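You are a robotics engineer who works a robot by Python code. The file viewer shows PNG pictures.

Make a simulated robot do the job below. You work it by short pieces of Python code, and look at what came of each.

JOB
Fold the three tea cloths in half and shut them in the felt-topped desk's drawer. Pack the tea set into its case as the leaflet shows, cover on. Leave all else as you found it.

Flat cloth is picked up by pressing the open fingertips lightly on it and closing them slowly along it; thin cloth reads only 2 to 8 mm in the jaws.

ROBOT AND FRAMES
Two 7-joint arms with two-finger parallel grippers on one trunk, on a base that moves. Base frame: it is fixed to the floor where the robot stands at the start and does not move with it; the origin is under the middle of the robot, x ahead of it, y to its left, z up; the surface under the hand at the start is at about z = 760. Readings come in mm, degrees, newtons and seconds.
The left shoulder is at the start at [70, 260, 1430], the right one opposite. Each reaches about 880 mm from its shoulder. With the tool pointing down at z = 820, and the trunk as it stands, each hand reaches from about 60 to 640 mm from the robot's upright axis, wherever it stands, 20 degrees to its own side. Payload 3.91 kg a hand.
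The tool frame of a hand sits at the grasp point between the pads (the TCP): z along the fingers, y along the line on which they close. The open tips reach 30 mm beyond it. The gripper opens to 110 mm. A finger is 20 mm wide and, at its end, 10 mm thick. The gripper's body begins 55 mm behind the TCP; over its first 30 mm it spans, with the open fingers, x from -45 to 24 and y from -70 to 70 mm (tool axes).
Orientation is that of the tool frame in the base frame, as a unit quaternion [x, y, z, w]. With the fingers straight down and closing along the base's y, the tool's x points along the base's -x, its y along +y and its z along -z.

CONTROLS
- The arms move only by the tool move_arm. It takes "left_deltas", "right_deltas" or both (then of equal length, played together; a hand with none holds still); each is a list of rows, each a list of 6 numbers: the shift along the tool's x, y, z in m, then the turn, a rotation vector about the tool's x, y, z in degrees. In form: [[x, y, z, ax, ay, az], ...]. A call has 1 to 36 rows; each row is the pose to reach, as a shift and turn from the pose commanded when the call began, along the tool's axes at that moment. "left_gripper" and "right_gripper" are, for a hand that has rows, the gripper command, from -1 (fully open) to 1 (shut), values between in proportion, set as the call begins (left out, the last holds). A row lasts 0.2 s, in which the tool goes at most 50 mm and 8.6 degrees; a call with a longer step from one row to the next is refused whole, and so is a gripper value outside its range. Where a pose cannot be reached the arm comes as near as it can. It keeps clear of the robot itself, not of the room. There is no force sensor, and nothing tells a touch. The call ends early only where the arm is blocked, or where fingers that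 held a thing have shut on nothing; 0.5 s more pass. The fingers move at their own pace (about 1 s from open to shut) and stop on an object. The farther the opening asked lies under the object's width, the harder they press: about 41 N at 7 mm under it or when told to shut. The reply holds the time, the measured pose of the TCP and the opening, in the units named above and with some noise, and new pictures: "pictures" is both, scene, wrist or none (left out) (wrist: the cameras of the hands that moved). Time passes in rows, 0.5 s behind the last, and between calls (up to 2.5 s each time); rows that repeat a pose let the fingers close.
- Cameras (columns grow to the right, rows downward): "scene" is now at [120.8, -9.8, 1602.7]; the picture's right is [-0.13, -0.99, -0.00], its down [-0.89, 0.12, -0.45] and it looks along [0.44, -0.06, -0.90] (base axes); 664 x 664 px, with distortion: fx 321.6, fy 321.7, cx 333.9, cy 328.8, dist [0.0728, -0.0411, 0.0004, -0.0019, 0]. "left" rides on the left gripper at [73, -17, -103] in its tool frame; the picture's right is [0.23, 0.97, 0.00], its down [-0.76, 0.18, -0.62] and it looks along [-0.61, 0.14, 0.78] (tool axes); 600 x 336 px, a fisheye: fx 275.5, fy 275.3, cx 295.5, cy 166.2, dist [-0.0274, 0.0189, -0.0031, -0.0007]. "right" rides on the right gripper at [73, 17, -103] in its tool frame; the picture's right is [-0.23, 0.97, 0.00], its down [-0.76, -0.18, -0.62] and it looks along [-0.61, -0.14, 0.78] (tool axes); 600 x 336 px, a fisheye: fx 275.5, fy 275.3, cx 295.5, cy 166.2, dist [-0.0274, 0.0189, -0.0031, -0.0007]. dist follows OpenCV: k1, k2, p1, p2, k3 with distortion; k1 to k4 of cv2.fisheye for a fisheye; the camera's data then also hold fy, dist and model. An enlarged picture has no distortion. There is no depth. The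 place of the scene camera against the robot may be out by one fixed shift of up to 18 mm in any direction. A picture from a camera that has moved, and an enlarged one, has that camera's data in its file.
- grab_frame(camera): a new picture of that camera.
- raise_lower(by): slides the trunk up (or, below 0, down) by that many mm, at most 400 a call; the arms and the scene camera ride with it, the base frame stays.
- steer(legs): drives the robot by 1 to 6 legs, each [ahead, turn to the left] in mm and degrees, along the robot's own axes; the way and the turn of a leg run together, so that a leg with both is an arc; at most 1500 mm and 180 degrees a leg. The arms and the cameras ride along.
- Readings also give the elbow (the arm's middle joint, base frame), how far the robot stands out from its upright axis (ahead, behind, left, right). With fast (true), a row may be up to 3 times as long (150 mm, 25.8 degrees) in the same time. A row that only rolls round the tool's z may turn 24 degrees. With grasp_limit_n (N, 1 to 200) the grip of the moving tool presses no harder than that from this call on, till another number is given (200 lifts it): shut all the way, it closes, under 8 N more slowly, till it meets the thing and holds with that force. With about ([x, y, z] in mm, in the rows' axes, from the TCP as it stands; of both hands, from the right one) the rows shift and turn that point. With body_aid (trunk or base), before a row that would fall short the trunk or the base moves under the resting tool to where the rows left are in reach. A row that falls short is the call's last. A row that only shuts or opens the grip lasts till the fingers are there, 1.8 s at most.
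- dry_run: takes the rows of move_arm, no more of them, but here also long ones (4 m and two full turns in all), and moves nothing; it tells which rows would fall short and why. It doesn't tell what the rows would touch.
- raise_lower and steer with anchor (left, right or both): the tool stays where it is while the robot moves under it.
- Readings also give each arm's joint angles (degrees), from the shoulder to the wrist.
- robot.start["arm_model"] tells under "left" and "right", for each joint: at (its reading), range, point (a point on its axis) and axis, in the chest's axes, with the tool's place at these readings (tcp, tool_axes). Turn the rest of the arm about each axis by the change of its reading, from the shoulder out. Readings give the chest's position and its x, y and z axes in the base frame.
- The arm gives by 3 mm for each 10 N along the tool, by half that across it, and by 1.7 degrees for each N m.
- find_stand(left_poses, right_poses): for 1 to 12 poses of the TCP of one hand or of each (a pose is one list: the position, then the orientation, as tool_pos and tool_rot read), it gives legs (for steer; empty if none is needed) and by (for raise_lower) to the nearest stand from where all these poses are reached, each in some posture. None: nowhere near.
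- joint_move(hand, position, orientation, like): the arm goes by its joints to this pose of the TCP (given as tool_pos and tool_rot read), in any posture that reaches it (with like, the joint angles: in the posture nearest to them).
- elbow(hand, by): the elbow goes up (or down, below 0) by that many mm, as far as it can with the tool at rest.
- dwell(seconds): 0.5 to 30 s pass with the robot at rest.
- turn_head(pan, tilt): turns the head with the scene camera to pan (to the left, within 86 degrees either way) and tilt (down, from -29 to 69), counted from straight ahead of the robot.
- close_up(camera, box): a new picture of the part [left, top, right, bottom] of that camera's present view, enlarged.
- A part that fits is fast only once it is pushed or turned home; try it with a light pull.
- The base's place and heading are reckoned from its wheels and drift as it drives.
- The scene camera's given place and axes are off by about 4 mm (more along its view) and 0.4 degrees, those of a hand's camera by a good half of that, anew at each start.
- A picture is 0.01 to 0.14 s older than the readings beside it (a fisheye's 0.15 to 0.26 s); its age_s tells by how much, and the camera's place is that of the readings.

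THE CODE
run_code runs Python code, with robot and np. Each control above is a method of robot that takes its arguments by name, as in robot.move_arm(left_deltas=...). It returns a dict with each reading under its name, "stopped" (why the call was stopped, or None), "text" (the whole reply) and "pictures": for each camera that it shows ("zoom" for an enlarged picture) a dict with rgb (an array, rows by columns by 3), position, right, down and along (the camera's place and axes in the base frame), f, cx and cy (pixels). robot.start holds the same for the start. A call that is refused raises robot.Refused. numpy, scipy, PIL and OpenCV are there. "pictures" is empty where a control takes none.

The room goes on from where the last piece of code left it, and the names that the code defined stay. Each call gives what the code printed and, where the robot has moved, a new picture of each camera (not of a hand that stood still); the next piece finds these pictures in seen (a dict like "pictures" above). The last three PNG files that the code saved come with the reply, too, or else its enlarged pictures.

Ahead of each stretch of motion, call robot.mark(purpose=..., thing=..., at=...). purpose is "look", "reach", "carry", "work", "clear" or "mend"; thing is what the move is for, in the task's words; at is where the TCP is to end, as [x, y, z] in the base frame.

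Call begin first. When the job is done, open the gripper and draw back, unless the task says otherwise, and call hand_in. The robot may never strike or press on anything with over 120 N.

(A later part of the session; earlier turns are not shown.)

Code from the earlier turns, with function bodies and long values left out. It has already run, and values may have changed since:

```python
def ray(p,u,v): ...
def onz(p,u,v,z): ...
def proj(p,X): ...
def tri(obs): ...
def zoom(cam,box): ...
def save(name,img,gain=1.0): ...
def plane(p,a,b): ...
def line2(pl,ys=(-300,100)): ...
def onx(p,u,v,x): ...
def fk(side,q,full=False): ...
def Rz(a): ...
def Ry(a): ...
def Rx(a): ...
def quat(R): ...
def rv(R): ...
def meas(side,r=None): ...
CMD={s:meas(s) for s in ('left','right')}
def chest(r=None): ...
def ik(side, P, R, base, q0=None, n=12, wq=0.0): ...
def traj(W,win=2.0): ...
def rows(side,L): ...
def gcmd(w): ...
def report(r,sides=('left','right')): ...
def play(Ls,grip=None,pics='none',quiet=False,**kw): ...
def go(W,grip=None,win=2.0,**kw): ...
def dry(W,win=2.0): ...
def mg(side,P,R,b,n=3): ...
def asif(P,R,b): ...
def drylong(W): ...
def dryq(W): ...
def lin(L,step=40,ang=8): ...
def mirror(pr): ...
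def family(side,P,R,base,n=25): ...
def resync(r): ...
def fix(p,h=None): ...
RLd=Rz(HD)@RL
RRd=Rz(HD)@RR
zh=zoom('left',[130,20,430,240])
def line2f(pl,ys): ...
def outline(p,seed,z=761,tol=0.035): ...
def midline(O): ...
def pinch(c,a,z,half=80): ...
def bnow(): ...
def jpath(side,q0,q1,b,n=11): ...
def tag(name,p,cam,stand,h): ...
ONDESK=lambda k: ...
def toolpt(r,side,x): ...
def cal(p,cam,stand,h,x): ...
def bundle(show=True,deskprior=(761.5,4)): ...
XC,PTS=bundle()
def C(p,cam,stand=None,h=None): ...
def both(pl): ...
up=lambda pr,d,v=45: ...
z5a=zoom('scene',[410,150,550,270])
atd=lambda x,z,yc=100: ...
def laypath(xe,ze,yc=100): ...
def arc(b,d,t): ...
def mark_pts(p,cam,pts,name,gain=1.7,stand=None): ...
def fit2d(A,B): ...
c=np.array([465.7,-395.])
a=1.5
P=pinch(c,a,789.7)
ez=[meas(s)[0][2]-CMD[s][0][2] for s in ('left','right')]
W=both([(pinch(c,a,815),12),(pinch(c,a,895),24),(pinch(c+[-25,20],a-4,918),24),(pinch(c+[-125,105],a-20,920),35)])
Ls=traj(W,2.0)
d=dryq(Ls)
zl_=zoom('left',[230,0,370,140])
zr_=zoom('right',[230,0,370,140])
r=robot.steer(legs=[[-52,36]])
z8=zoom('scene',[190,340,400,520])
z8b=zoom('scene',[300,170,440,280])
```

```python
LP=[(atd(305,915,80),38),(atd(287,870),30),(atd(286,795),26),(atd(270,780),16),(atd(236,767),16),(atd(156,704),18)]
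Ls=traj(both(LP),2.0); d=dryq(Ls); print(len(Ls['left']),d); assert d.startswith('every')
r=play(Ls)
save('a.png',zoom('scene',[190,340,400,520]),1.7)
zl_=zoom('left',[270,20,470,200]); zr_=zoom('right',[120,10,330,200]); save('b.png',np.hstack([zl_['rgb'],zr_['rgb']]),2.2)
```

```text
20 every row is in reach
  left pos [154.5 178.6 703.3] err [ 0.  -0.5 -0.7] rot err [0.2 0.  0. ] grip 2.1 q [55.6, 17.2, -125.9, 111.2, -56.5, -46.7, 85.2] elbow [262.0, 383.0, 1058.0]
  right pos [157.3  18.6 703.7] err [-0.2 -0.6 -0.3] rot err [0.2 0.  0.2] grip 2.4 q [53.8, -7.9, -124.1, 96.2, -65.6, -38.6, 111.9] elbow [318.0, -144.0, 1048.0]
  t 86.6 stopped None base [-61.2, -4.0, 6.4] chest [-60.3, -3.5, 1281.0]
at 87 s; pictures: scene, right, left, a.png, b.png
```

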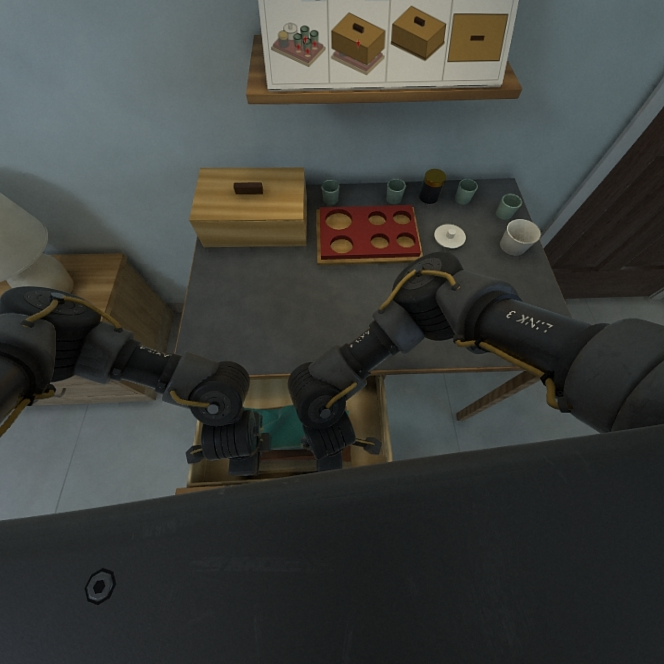

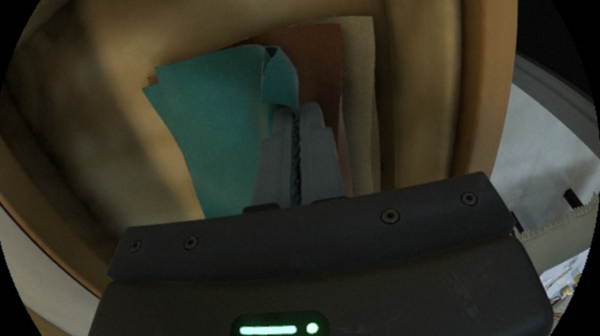

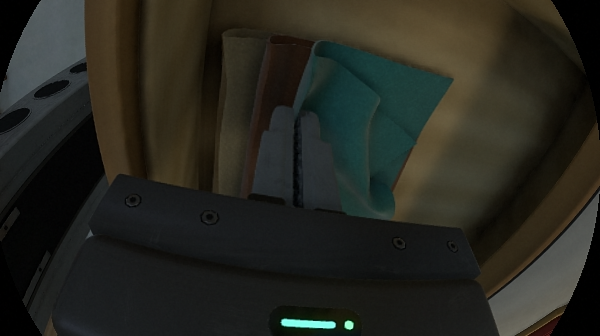

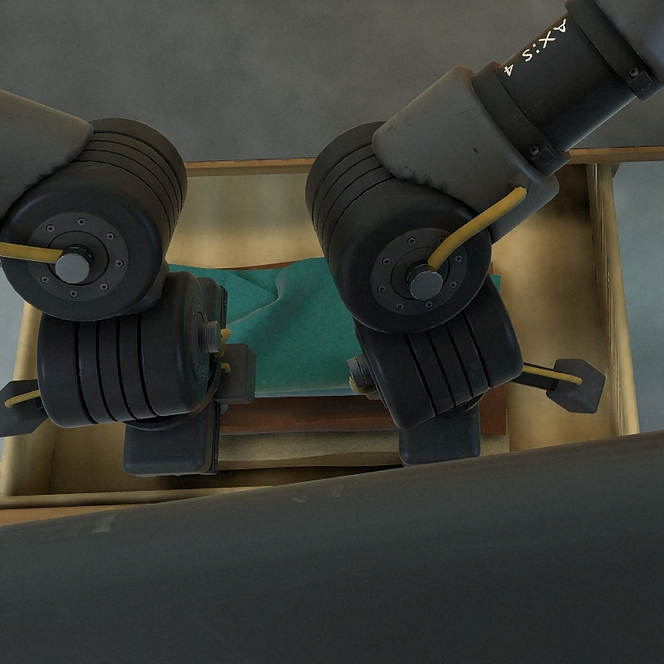

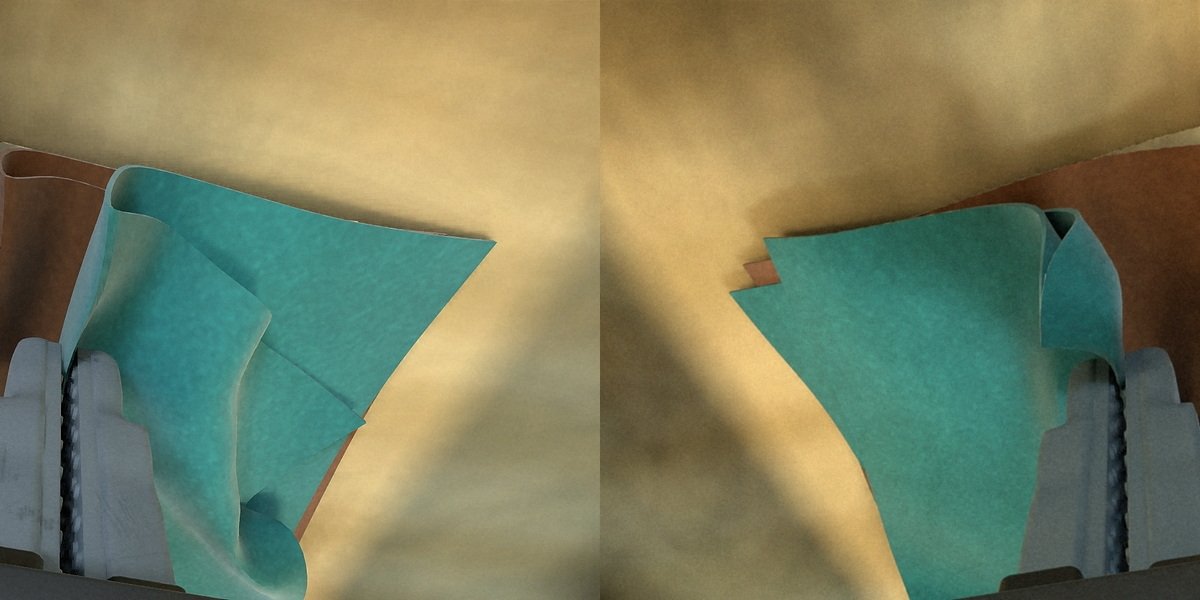

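```python
save('a.png',zoom('left',[290,30,430,170]),2.8); save('b.png',zoom('left',[310,110,440,240]),2.8); save('c.png',zoom('scene',[245,390,325,470]),2.8)
```

```text
at 87 s; pictures: a.png, b.png, c.png
```

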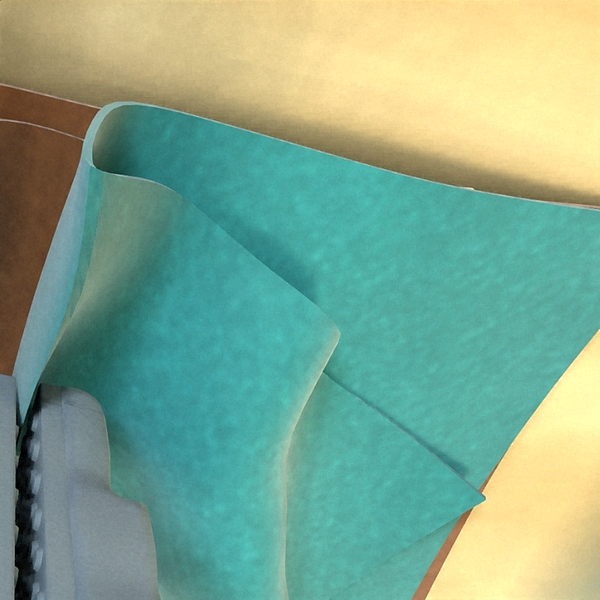

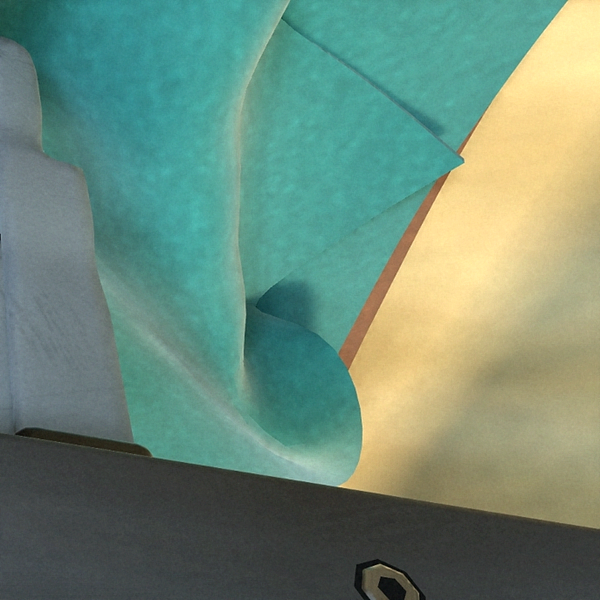

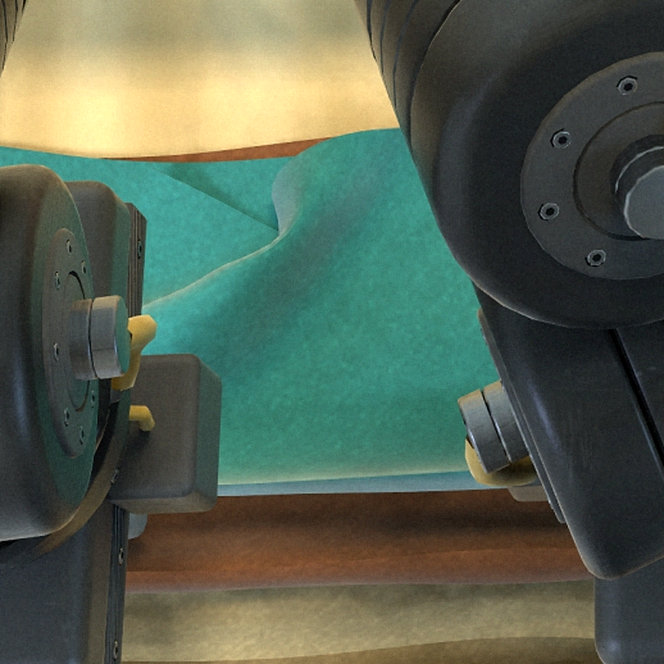

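```python
LP=[(atd(215,765),22),(atd(245,810),25),(atd(250,850),25)]
Ls=traj(both(LP),2.0); d=dryq(Ls); print(len(Ls['left']),d); assert d.startswith('every')
robot.mark(purpose='mend',thing='pleat in the teal tea cloth',at=LP[-1][0]['right'][0].tolist())
r=play(Ls)
save('a.png',zoom('scene',[190,300,400,500]),1.7)
zl_=zoom('left',[230,0,370,140]); zr_=zoom('right',[230,0,370,140]); save('b.png',np.hstack([zl_['rgb'],zr_['rgb']]),2.0)
```

```text
10 every row is in reach
  left pos [248.5 180.1 850.1] err [ 0.  -0.8  0.1] rot err [0.1 0.1 0. ] grip 2.1 q [78.3, 17.2, -117.0, 125.5, -71.0, -26.5, 101.1] elbow [327.0, 389.0, 1191.0]
  right pos [251.4  20.2 850. ] err [-0.1 -0.8  0. ] rot err [-0.2 -0.   0.4] grip 2.4 q [79.4, -5.9, -116.8, 112.9, -70.1, -19.4, 123.1] elbow [394.0, -146.0, 1198.0]
  t 89.1 stopped None base [-61.2, -4.0, 6.4] chest [-60.0, -3.9, 1280.2]
at 91 s; pictures: scene, right, left, a.png, b.png
```

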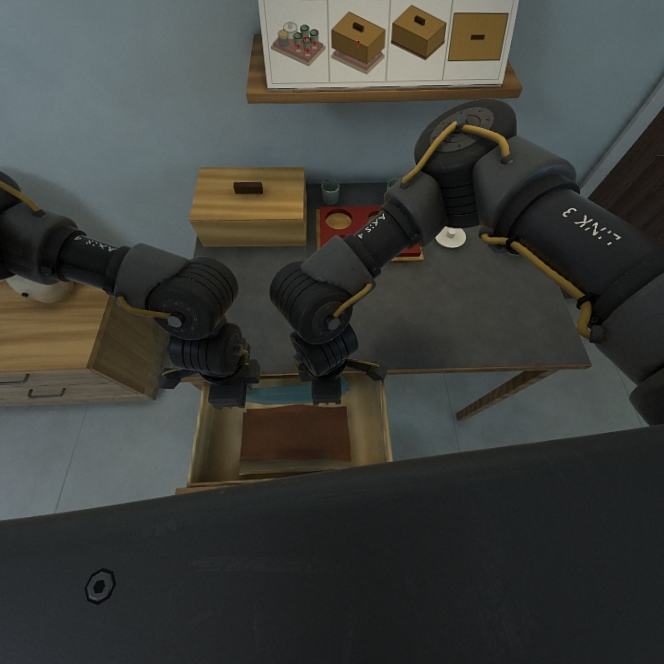

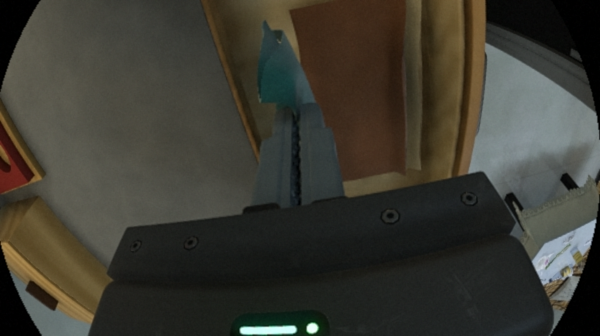

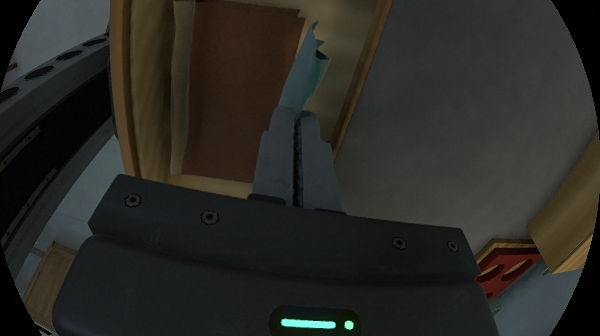

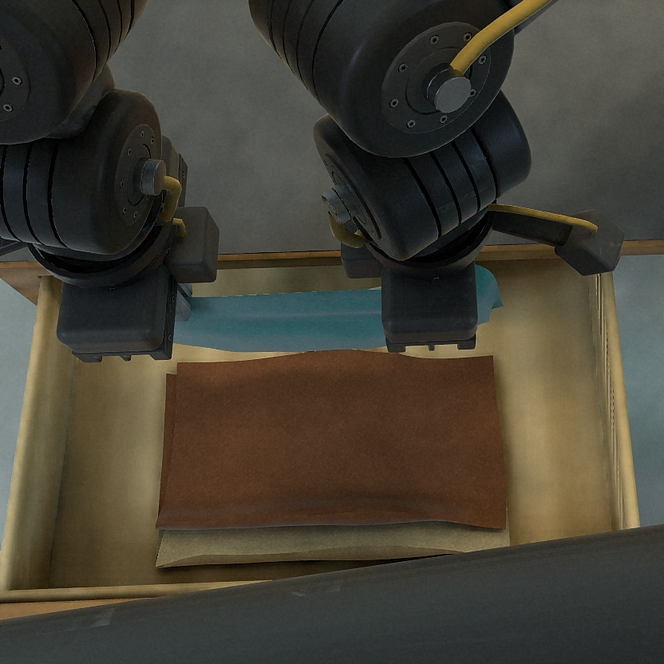

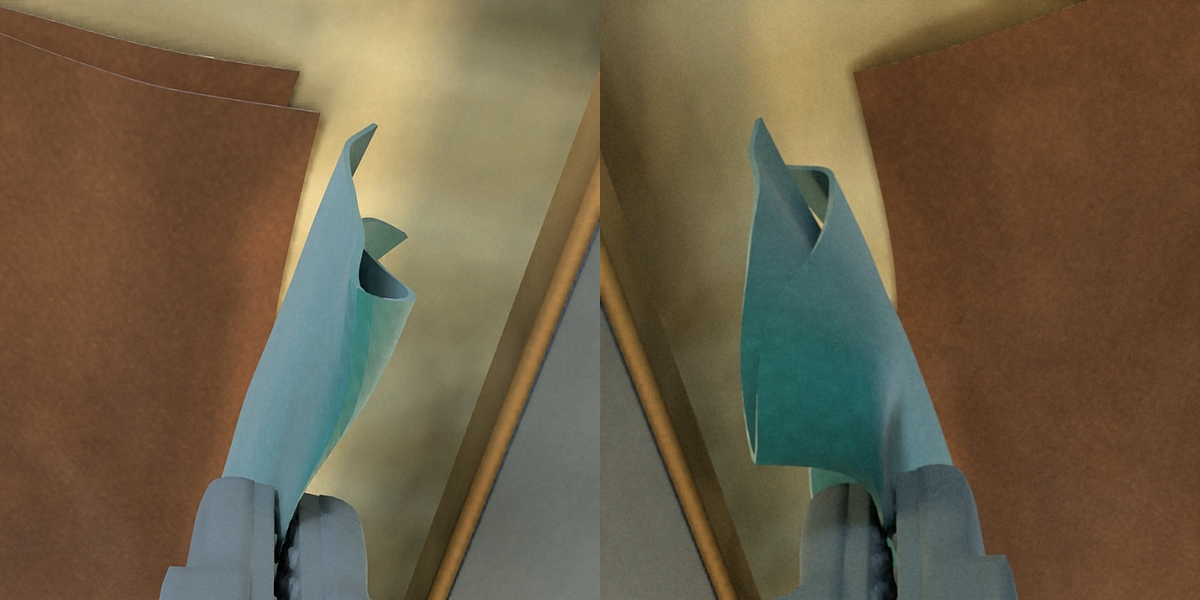

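```python
save('a.png',zoom('left',[260,10,360,130]),2.4); save('b.png',zoom('right',[235,10,335,130]),2.4); save('c.png',zoom('scene',[235,345,365,435]),2.2)
print(robot.grab_frame(camera='left')['text'])
```

```text
taken
at 91 s; pictures: a.png, b.png, c.png
```

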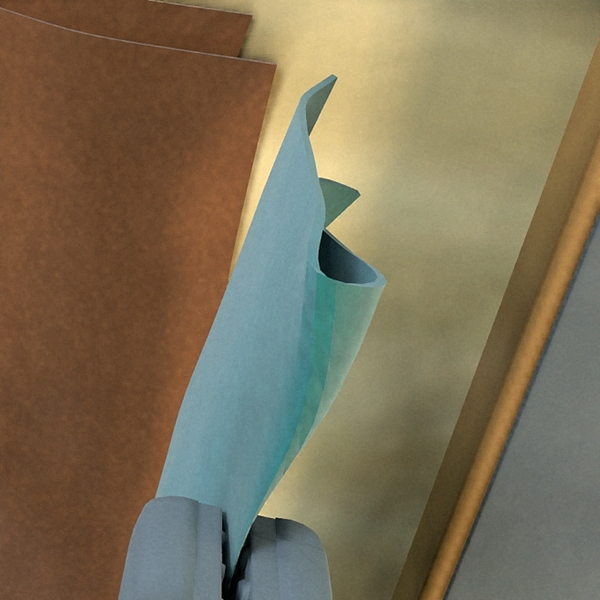

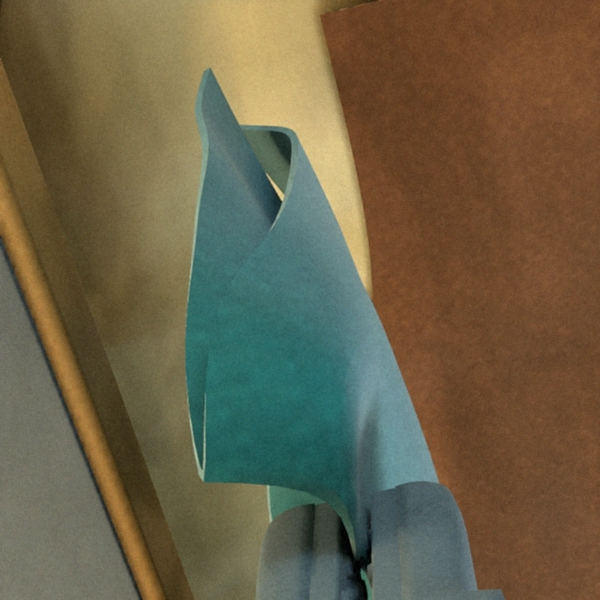

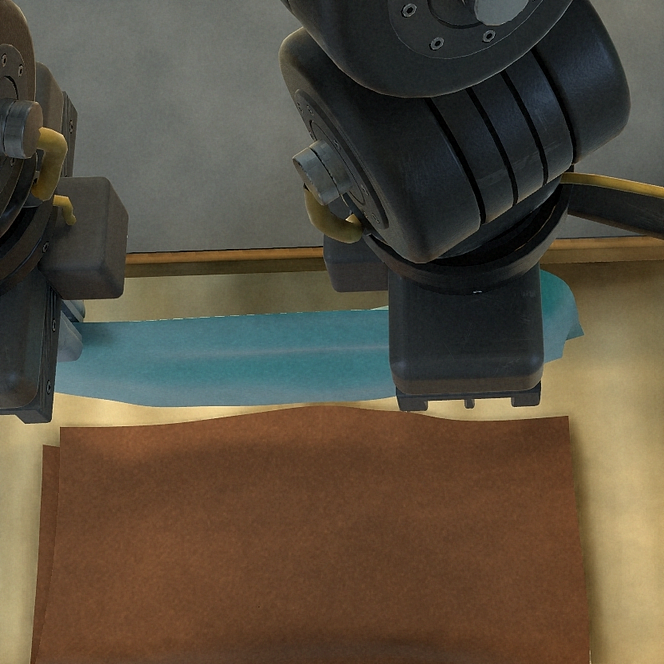

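```python
LP=[(atd(268,812),22),(atd(290,803),16),(atd(440,803,85),18)]
Ls=traj(both(LP),1.5); d=dryq(Ls); print(len(Ls['left']),d); assert d.startswith('every')
robot.mark(purpose='mend',thing='pleat in the teal tea cloth',at=LP[-1][0]['right'][0].tolist())
r=play(Ls)
save('a.png',zoom('scene',[215,270,385,410]),1.9)
zl_=zoom('left',[130,0,340,200]); zr_=zoom('right',[260,0,470,200]); save('b.png',np.hstack([zl_['rgb'],zr_['rgb']]),2.0)
```

```text
14 every row is in reach
  left pos [438.3 169.  802.8] err [-0.2 -0.6 -0.2] rot err [0.2 0.  0. ] grip 2.1 q [76.9, 10.6, -114.1, 78.2, -61.8, -7.5, 63.1] elbow [337.1, 345.0, 1183.0]
  right pos [441.6   9.5 802.9] err [ 0.1 -0.1 -0.1] rot err [-0.2 -0.   0.2] grip 2.4 q [79.4, -0.3, -120.8, 75.4, -57.8, -3.0, 83.1] elbow [402.0, -183.9, 1196.0]
  t 94.0 stopped None base [-61.2, -4.0, 6.4] chest [-60.2, -3.6, 1281.1]
at 94 s; pictures: scene, right, left, a.png, b.png
```

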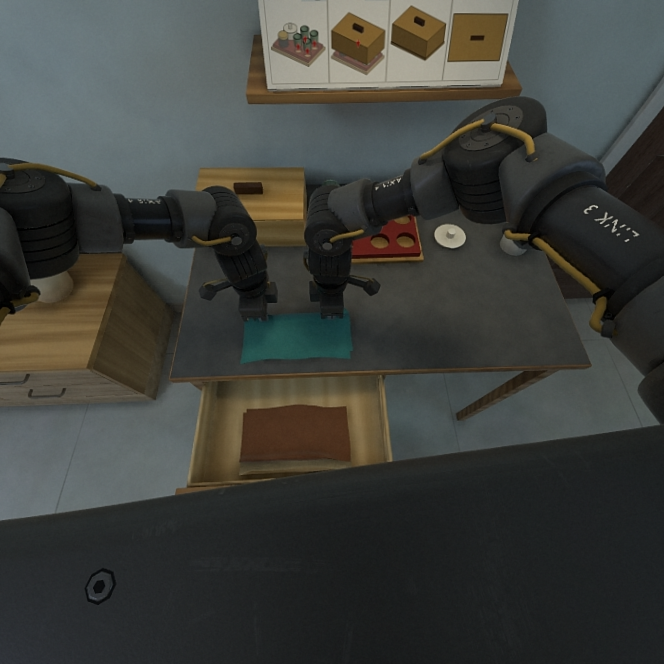

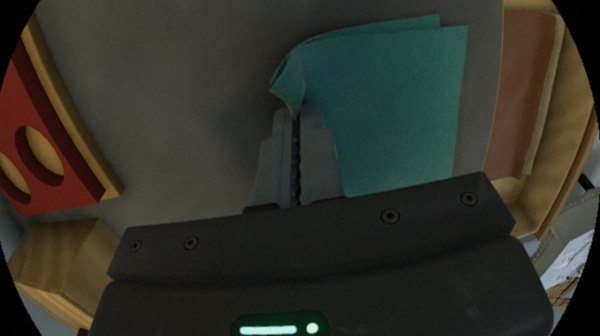

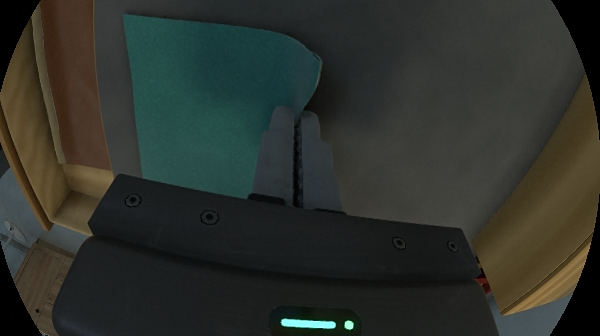

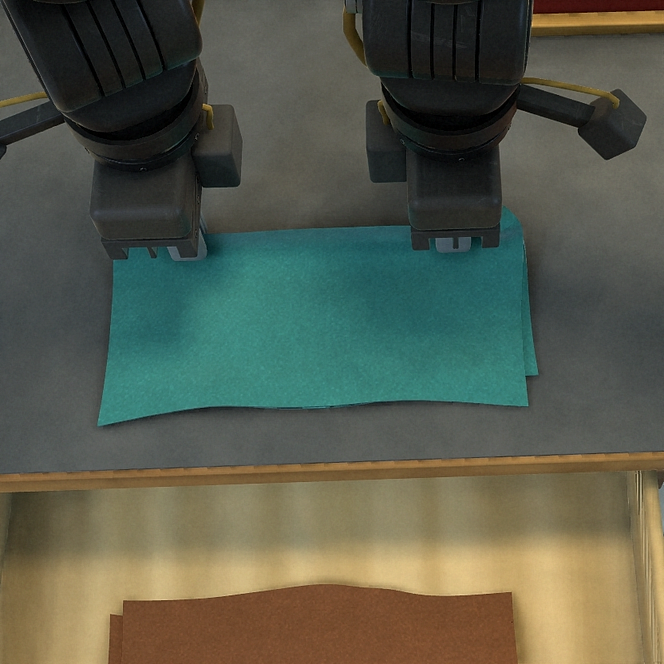

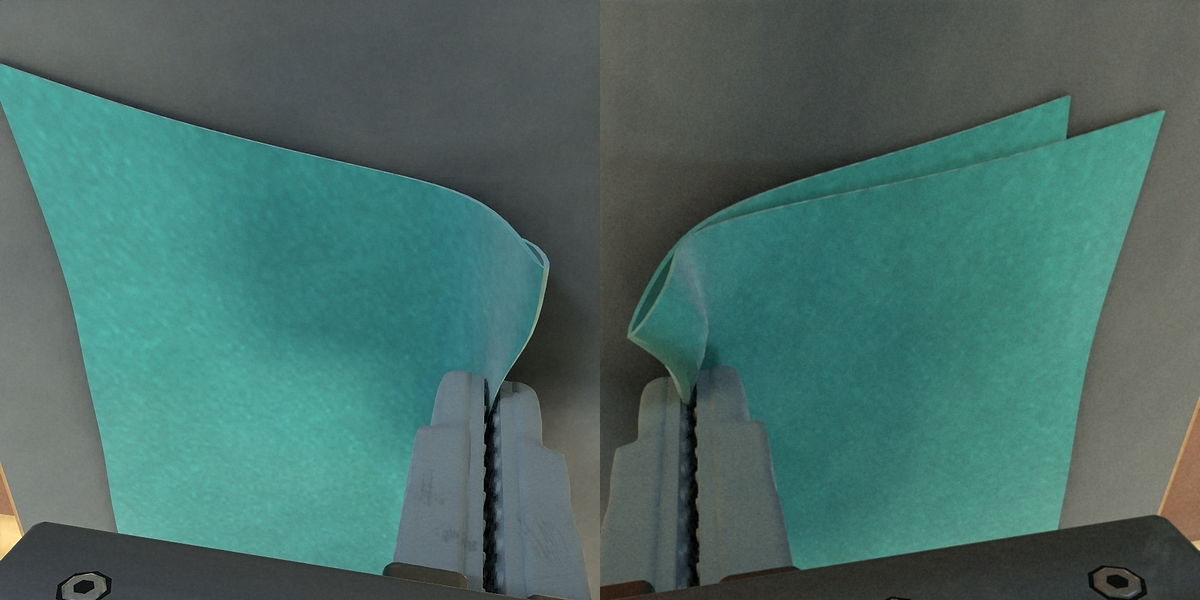

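```python
LP=[(atd(415,828,88),16),(atd(350,897,95),18),(atd(315,912,100),20),(atd(278,895,100),20)]
Ls=traj(both(LP),2.0); d=dryq(Ls); print(len(Ls['left']),d); assert d.startswith('every')
robot.mark(purpose='carry',thing='folded teal tea cloth into the drawer',at=[158,20,704])
r=play(Ls)
save('a.png',zoom('scene',[190,290,400,490]),1.7)
zl_=zoom('left',[230,0,370,140]); zr_=zoom('right',[230,0,370,140]); save('b.png',np.hstack([zl_['rgb'],zr_['rgb']]),2.0)
```

```text
14 every row is in reach
  left pos [277.  181.1 895.2] err [ 0.5 -0.4  0.2] rot err [0.2 0.  0. ] grip 2.1 q [86.3, 17.5, -115.7, 126.6, -70.1, -18.5, 101.1] elbow [335.0, 391.0, 1244.0]
  right pos [279.8  21.2 895. ] err [ 0.3 -0.3  0. ] rot err [-0.2 -0.   0.2] grip 2.4 q [85.8, -3.7, -113.0, 114.5, -70.9, -13.1, 122.1] elbow [404.0, -159.0, 1242.0]
  t 97.3 stopped None base [-61.2, -4.0, 6.4] chest [-60.0, -3.6, 1281.5]
at 98 s; pictures: scene, right, left, a.png, b.png
```

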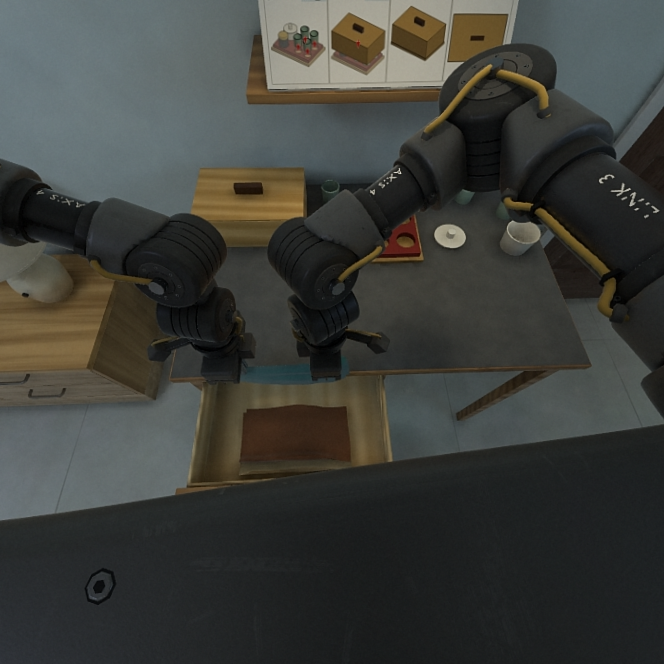

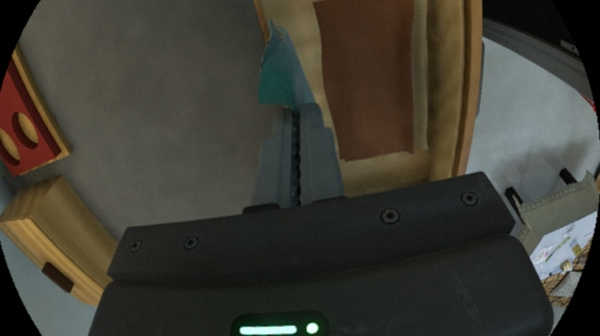

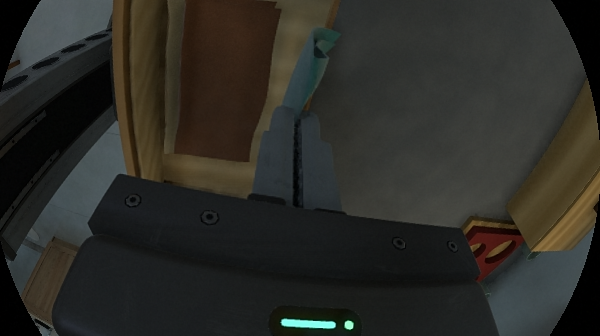

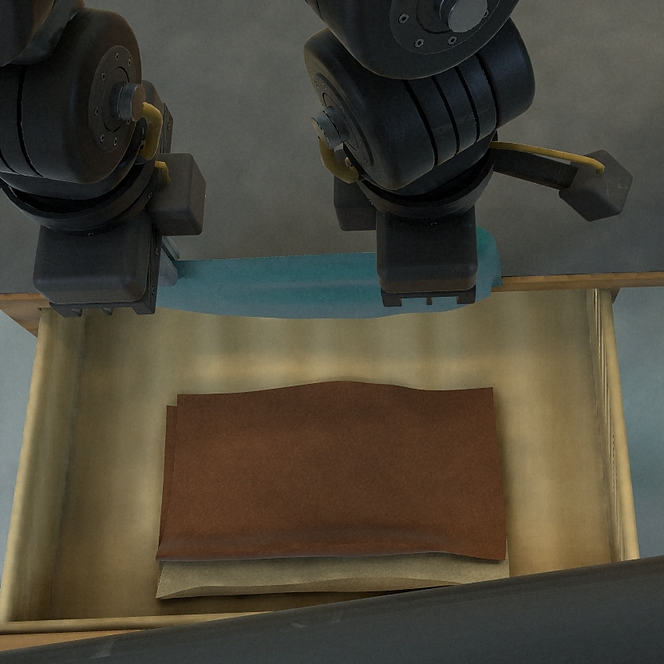

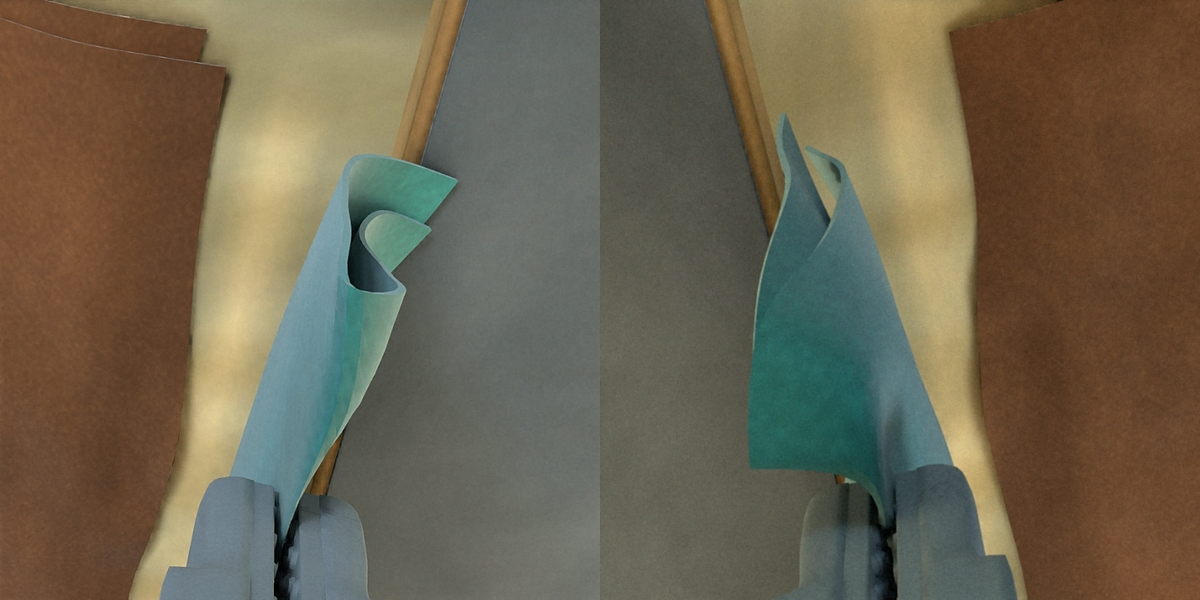

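```python
LP=[(atd(258,890,100),14),(atd(262,850,100),22),(atd(282,805,100),22)]
Ls=traj(both(LP),2.0); d=dryq(Ls); print(len(Ls['left']),d); assert d.startswith('every')
r=play(Ls)
save('a.png',zoom('scene',[190,320,400,500]),1.7)
zl_=zoom('left',[230,0,370,140]); zr_=zoom('right',[230,0,370,140]); save('b.png',np.hstack([zl_['rgb'],zr_['rgb']]),2.0)
```

```text
8 every row is in reach
  left pos [280.7 180.9 805.3] err [ 0.2 -0.7  0.3] rot err [0.2 0.  0. ] grip 2.1 q [74.8, 17.8, -118.7, 113.2, -64.4, -26.1, 87.8] elbow [319.0, 392.0, 1169.0]
  right pos [283.2  20.9 804.9] err [-0.3 -0.7 -0.1] rot err [-0.2 -0.   0.2] grip 2.4 q [75.8, -4.0, -120.2, 102.4, -64.3, -19.9, 110.8] elbow [391.0, -161.0, 1173.0]
  t 99.7 stopped None base [-61.2, -4.0, 6.4] chest [-60.0, -3.8, 1280.5]
at 100 s; pictures: scene, right, left, a.png, b.png
```

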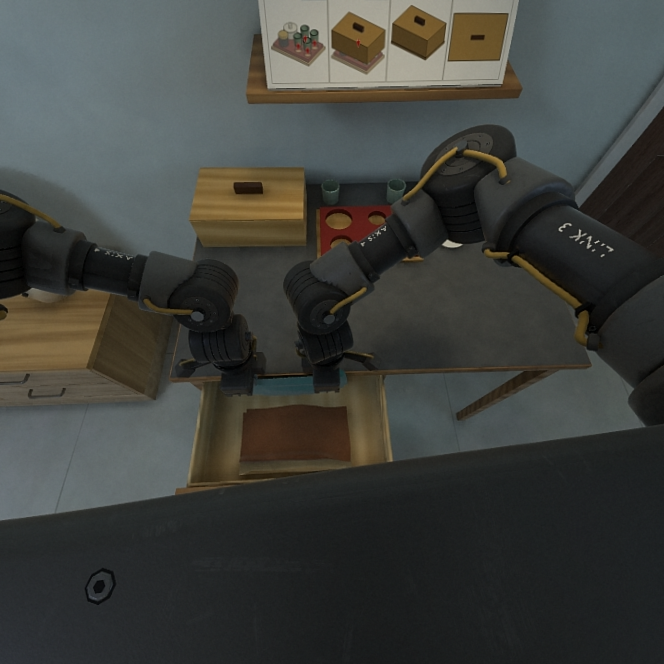

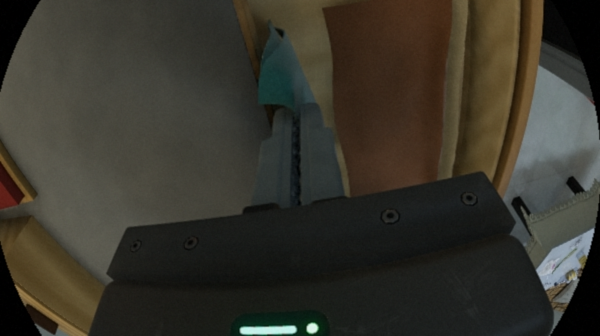

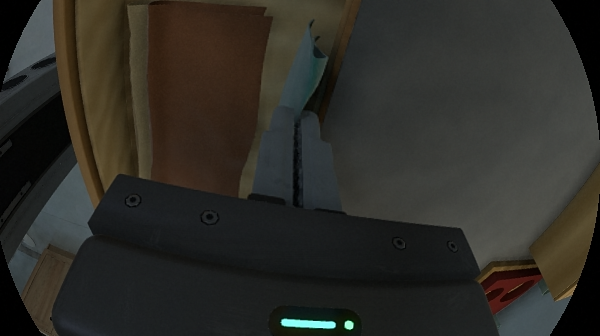

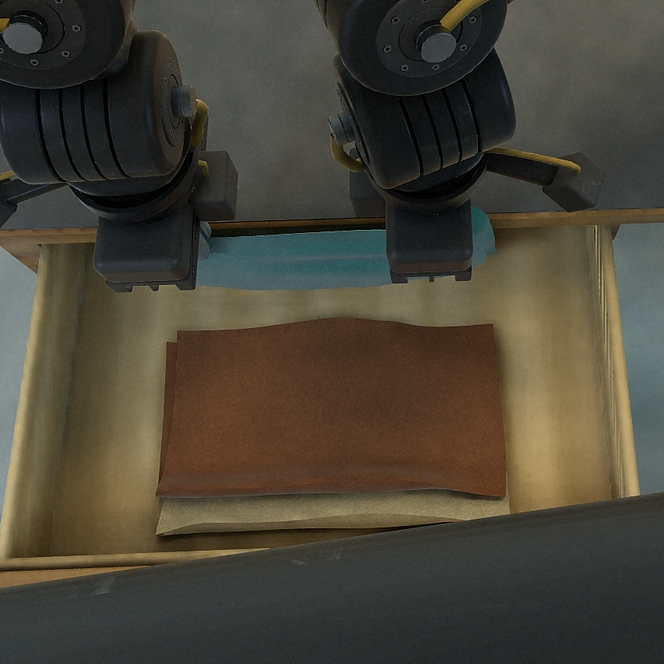

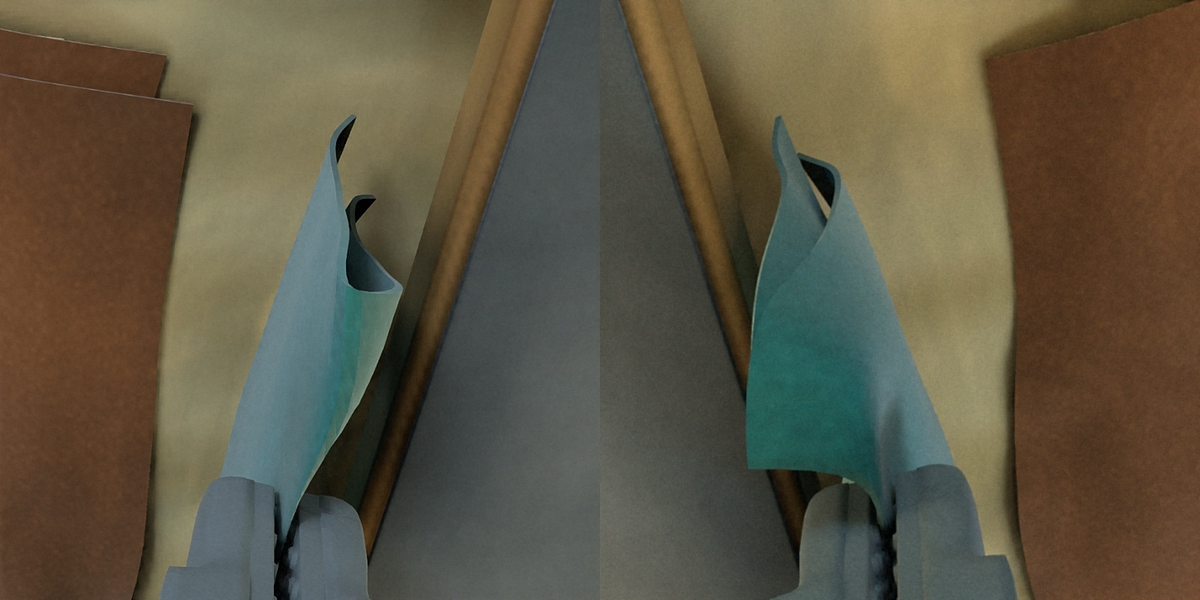

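```python
LP=[(atd(281,790),12),(atd(266,778),12),(atd(234,765),12),(atd(154,704),14)]
Ls=traj(both(LP),2.0); d=dryq(Ls); print(len(Ls['left']),d); assert d.startswith('every')
r=play(Ls)
save('a.png',zoom('scene',[190,340,400,520]),1.7)
zl_=zoom('left',[270,20,470,200]); zr_=zoom('right',[120,10,330,200]); save('b.png',np.hstack([zl_['rgb'],zr_['rgb']]),2.2)
```

```text
15 every row is in reach
  left pos [153.1 178.4 703.8] err [ 0.6 -0.7 -0.2] rot err [0.2 0.  0. ] grip 2.1 q [54.6, 17.8, -124.4, 111.3, -57.7, -47.3, 84.8] elbow [257.0, 386.0, 1054.0]
  right pos [155.9  18.5 703.4] err [ 0.4 -0.6 -0.6] rot err [-0.2 -0.   0.2] grip 2.4 q [53.5, -8.1, -124.0, 96.0, -66.1, -38.6, 112.1] elbow [316.0, -143.0, 1047.0]
  t 103.4 stopped None base [-61.2, -4.0, 6.4] chest [-60.1, -3.7, 1281.3]
at 103 s; pictures: scene, right, left, a.png, b.png
```

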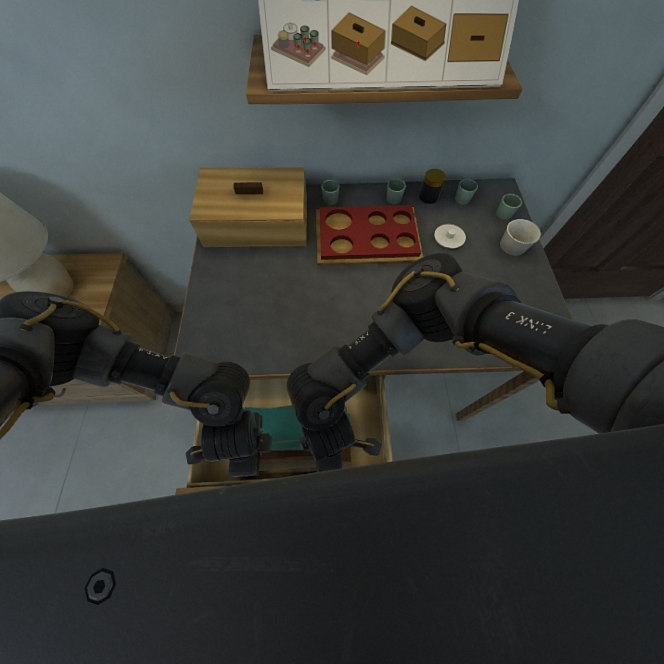

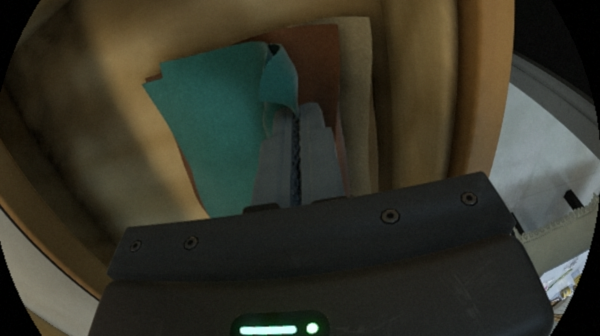

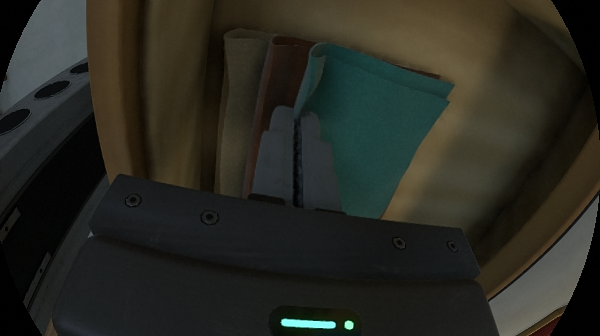

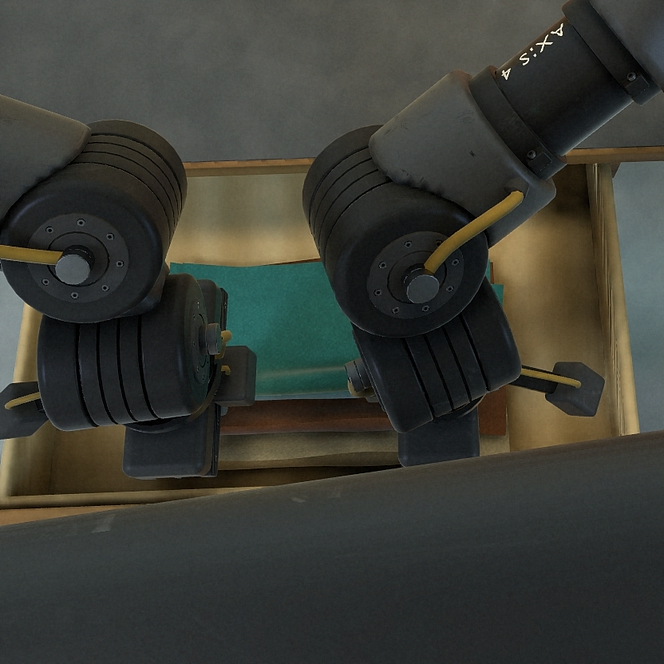

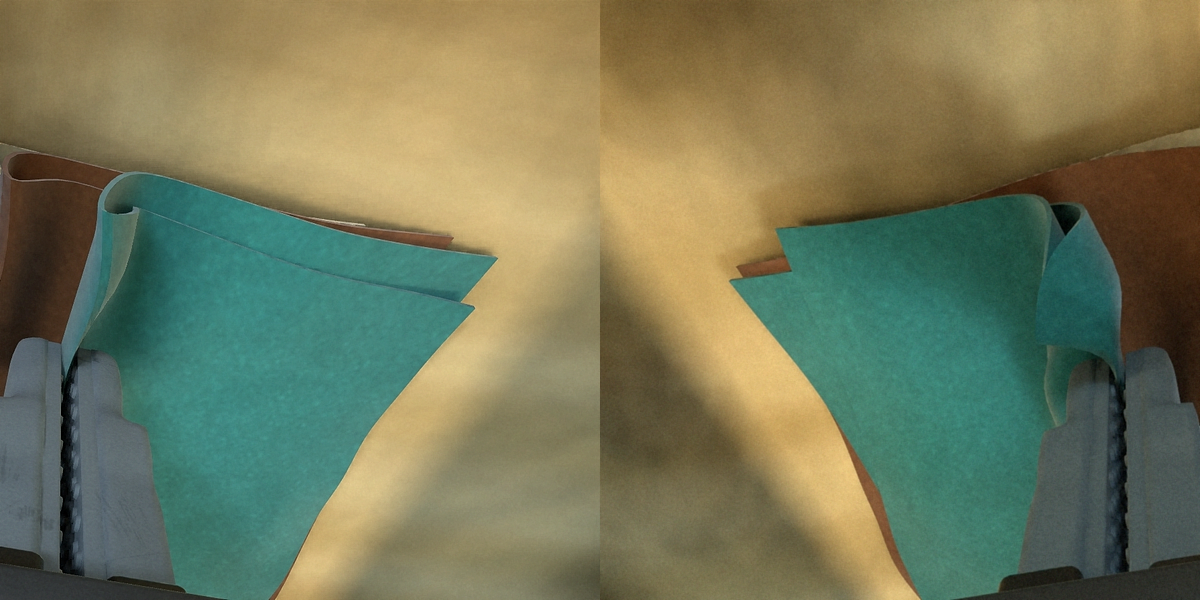

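```python
W=both([(atd(130,703),7),(atd(128,755),20)])
W['left']+=[([135,200,815],RLd,40)]; W['right']+=[([170,-60,830],RRd,40)]
Ls=traj(W,2.0)
for s in Ls: Ls[s]=[CMD[s]]+Ls[s]
d=dryq(Ls); print(d); assert d.startswith('every')
robot.mark(purpose='clear',thing='teal tea cloth in the drawer',at=Ls['right'][-1][0].tolist())
r=play(Ls,grip={'left':20,'right':20},grasp_limit_n=200)
save('a.png',zoom('scene',[215,375,375,505]),1.9)
zl_=zoom('left',[230,0,450,200]); zr_=zoom('right',[170,40,390,230]); save('b.png',np.hstack([zl_['rgb'],zr_['rgb']]),1.8)
```

```text
every row is in reach
  left pos [135.4 199.5 814.7] err [ 0.4 -0.5 -0.3] rot err [0.2 0.  0. ] grip 20.1 q [68.5, 11.9, -129.5, 136.5, -74.5, -45.9, 120.4] elbow [313.0, 356.0, 1125.0]
  right pos [170.4 -61.5 830. ] err [ 0.4 -1.5  0. ] rot err [0.  0.  0.2] grip 20.4 q [74.5, -6.9, -128.0, 130.2, -71.4, -34.7, 141.9] elbow [383.0, -144.0, 1162.0]
  t 106.5 stopped None base [-61.2, -4.0, 6.4] chest [-60.0, -4.0, 1280.4]
at 106 s; pictures: scene, right, left, a.png, b.png
```

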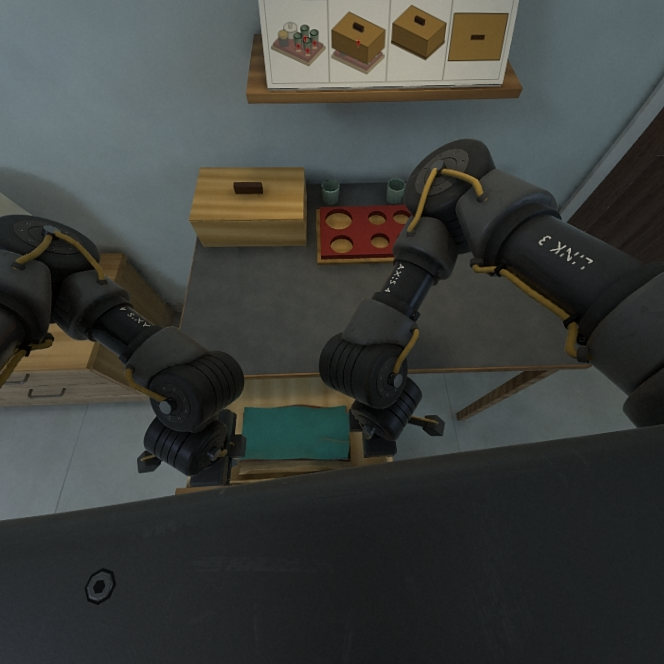

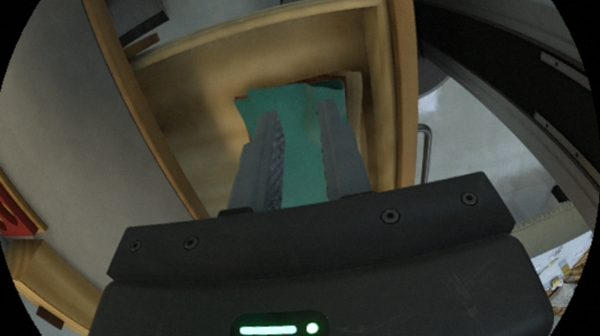

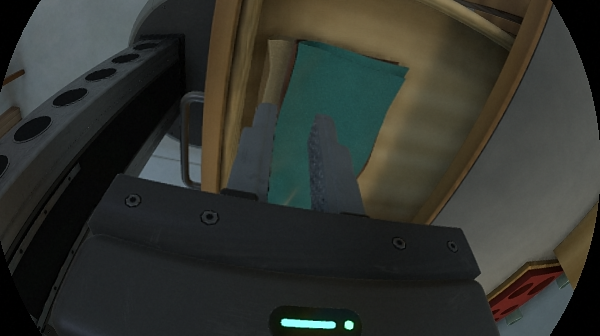

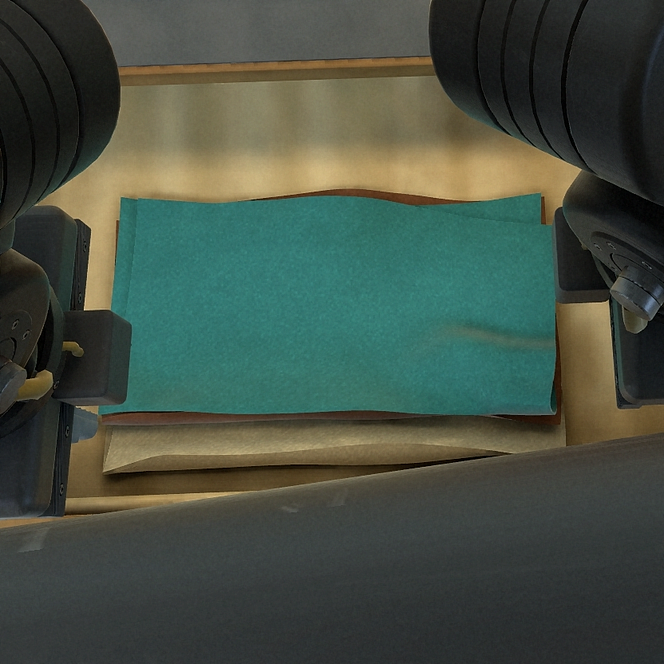

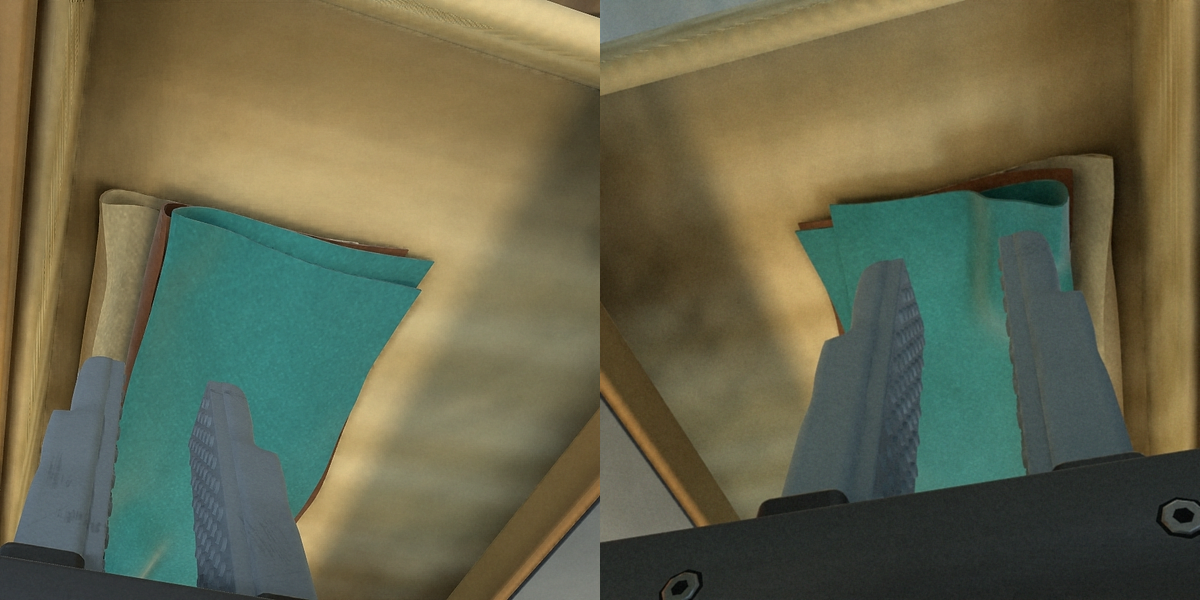

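```python
z9a=zoom('scene',[300,165,420,285]); z9b=zoom('scene',[185,150,315,280])
save('a.png',z5a,1.8); save('b.png',z9a,1.8); save('c.png',z9b,1.6)
print('floor thing',[onz(cal(zh,'left',1,6,XC),*q,0) for q in [(295,218),(338,216),(300,310),(180,420)]])
print(z5a['f'],z5a['position'],z9a['position'])
```

```text
floor thing [array([ 610.1, -136.8,    0. ]), array([ 718.5, -125.6,    0. ]), array([ 673.4, -374. ,   -0. ]), array([ 380.4, -698.7,    0. ])]
1561.7 [  58.8   -0.6 1453.1] [  60.8    0.1 1453.2]
at 106 s; pictures: a.png, b.png, c.png
```

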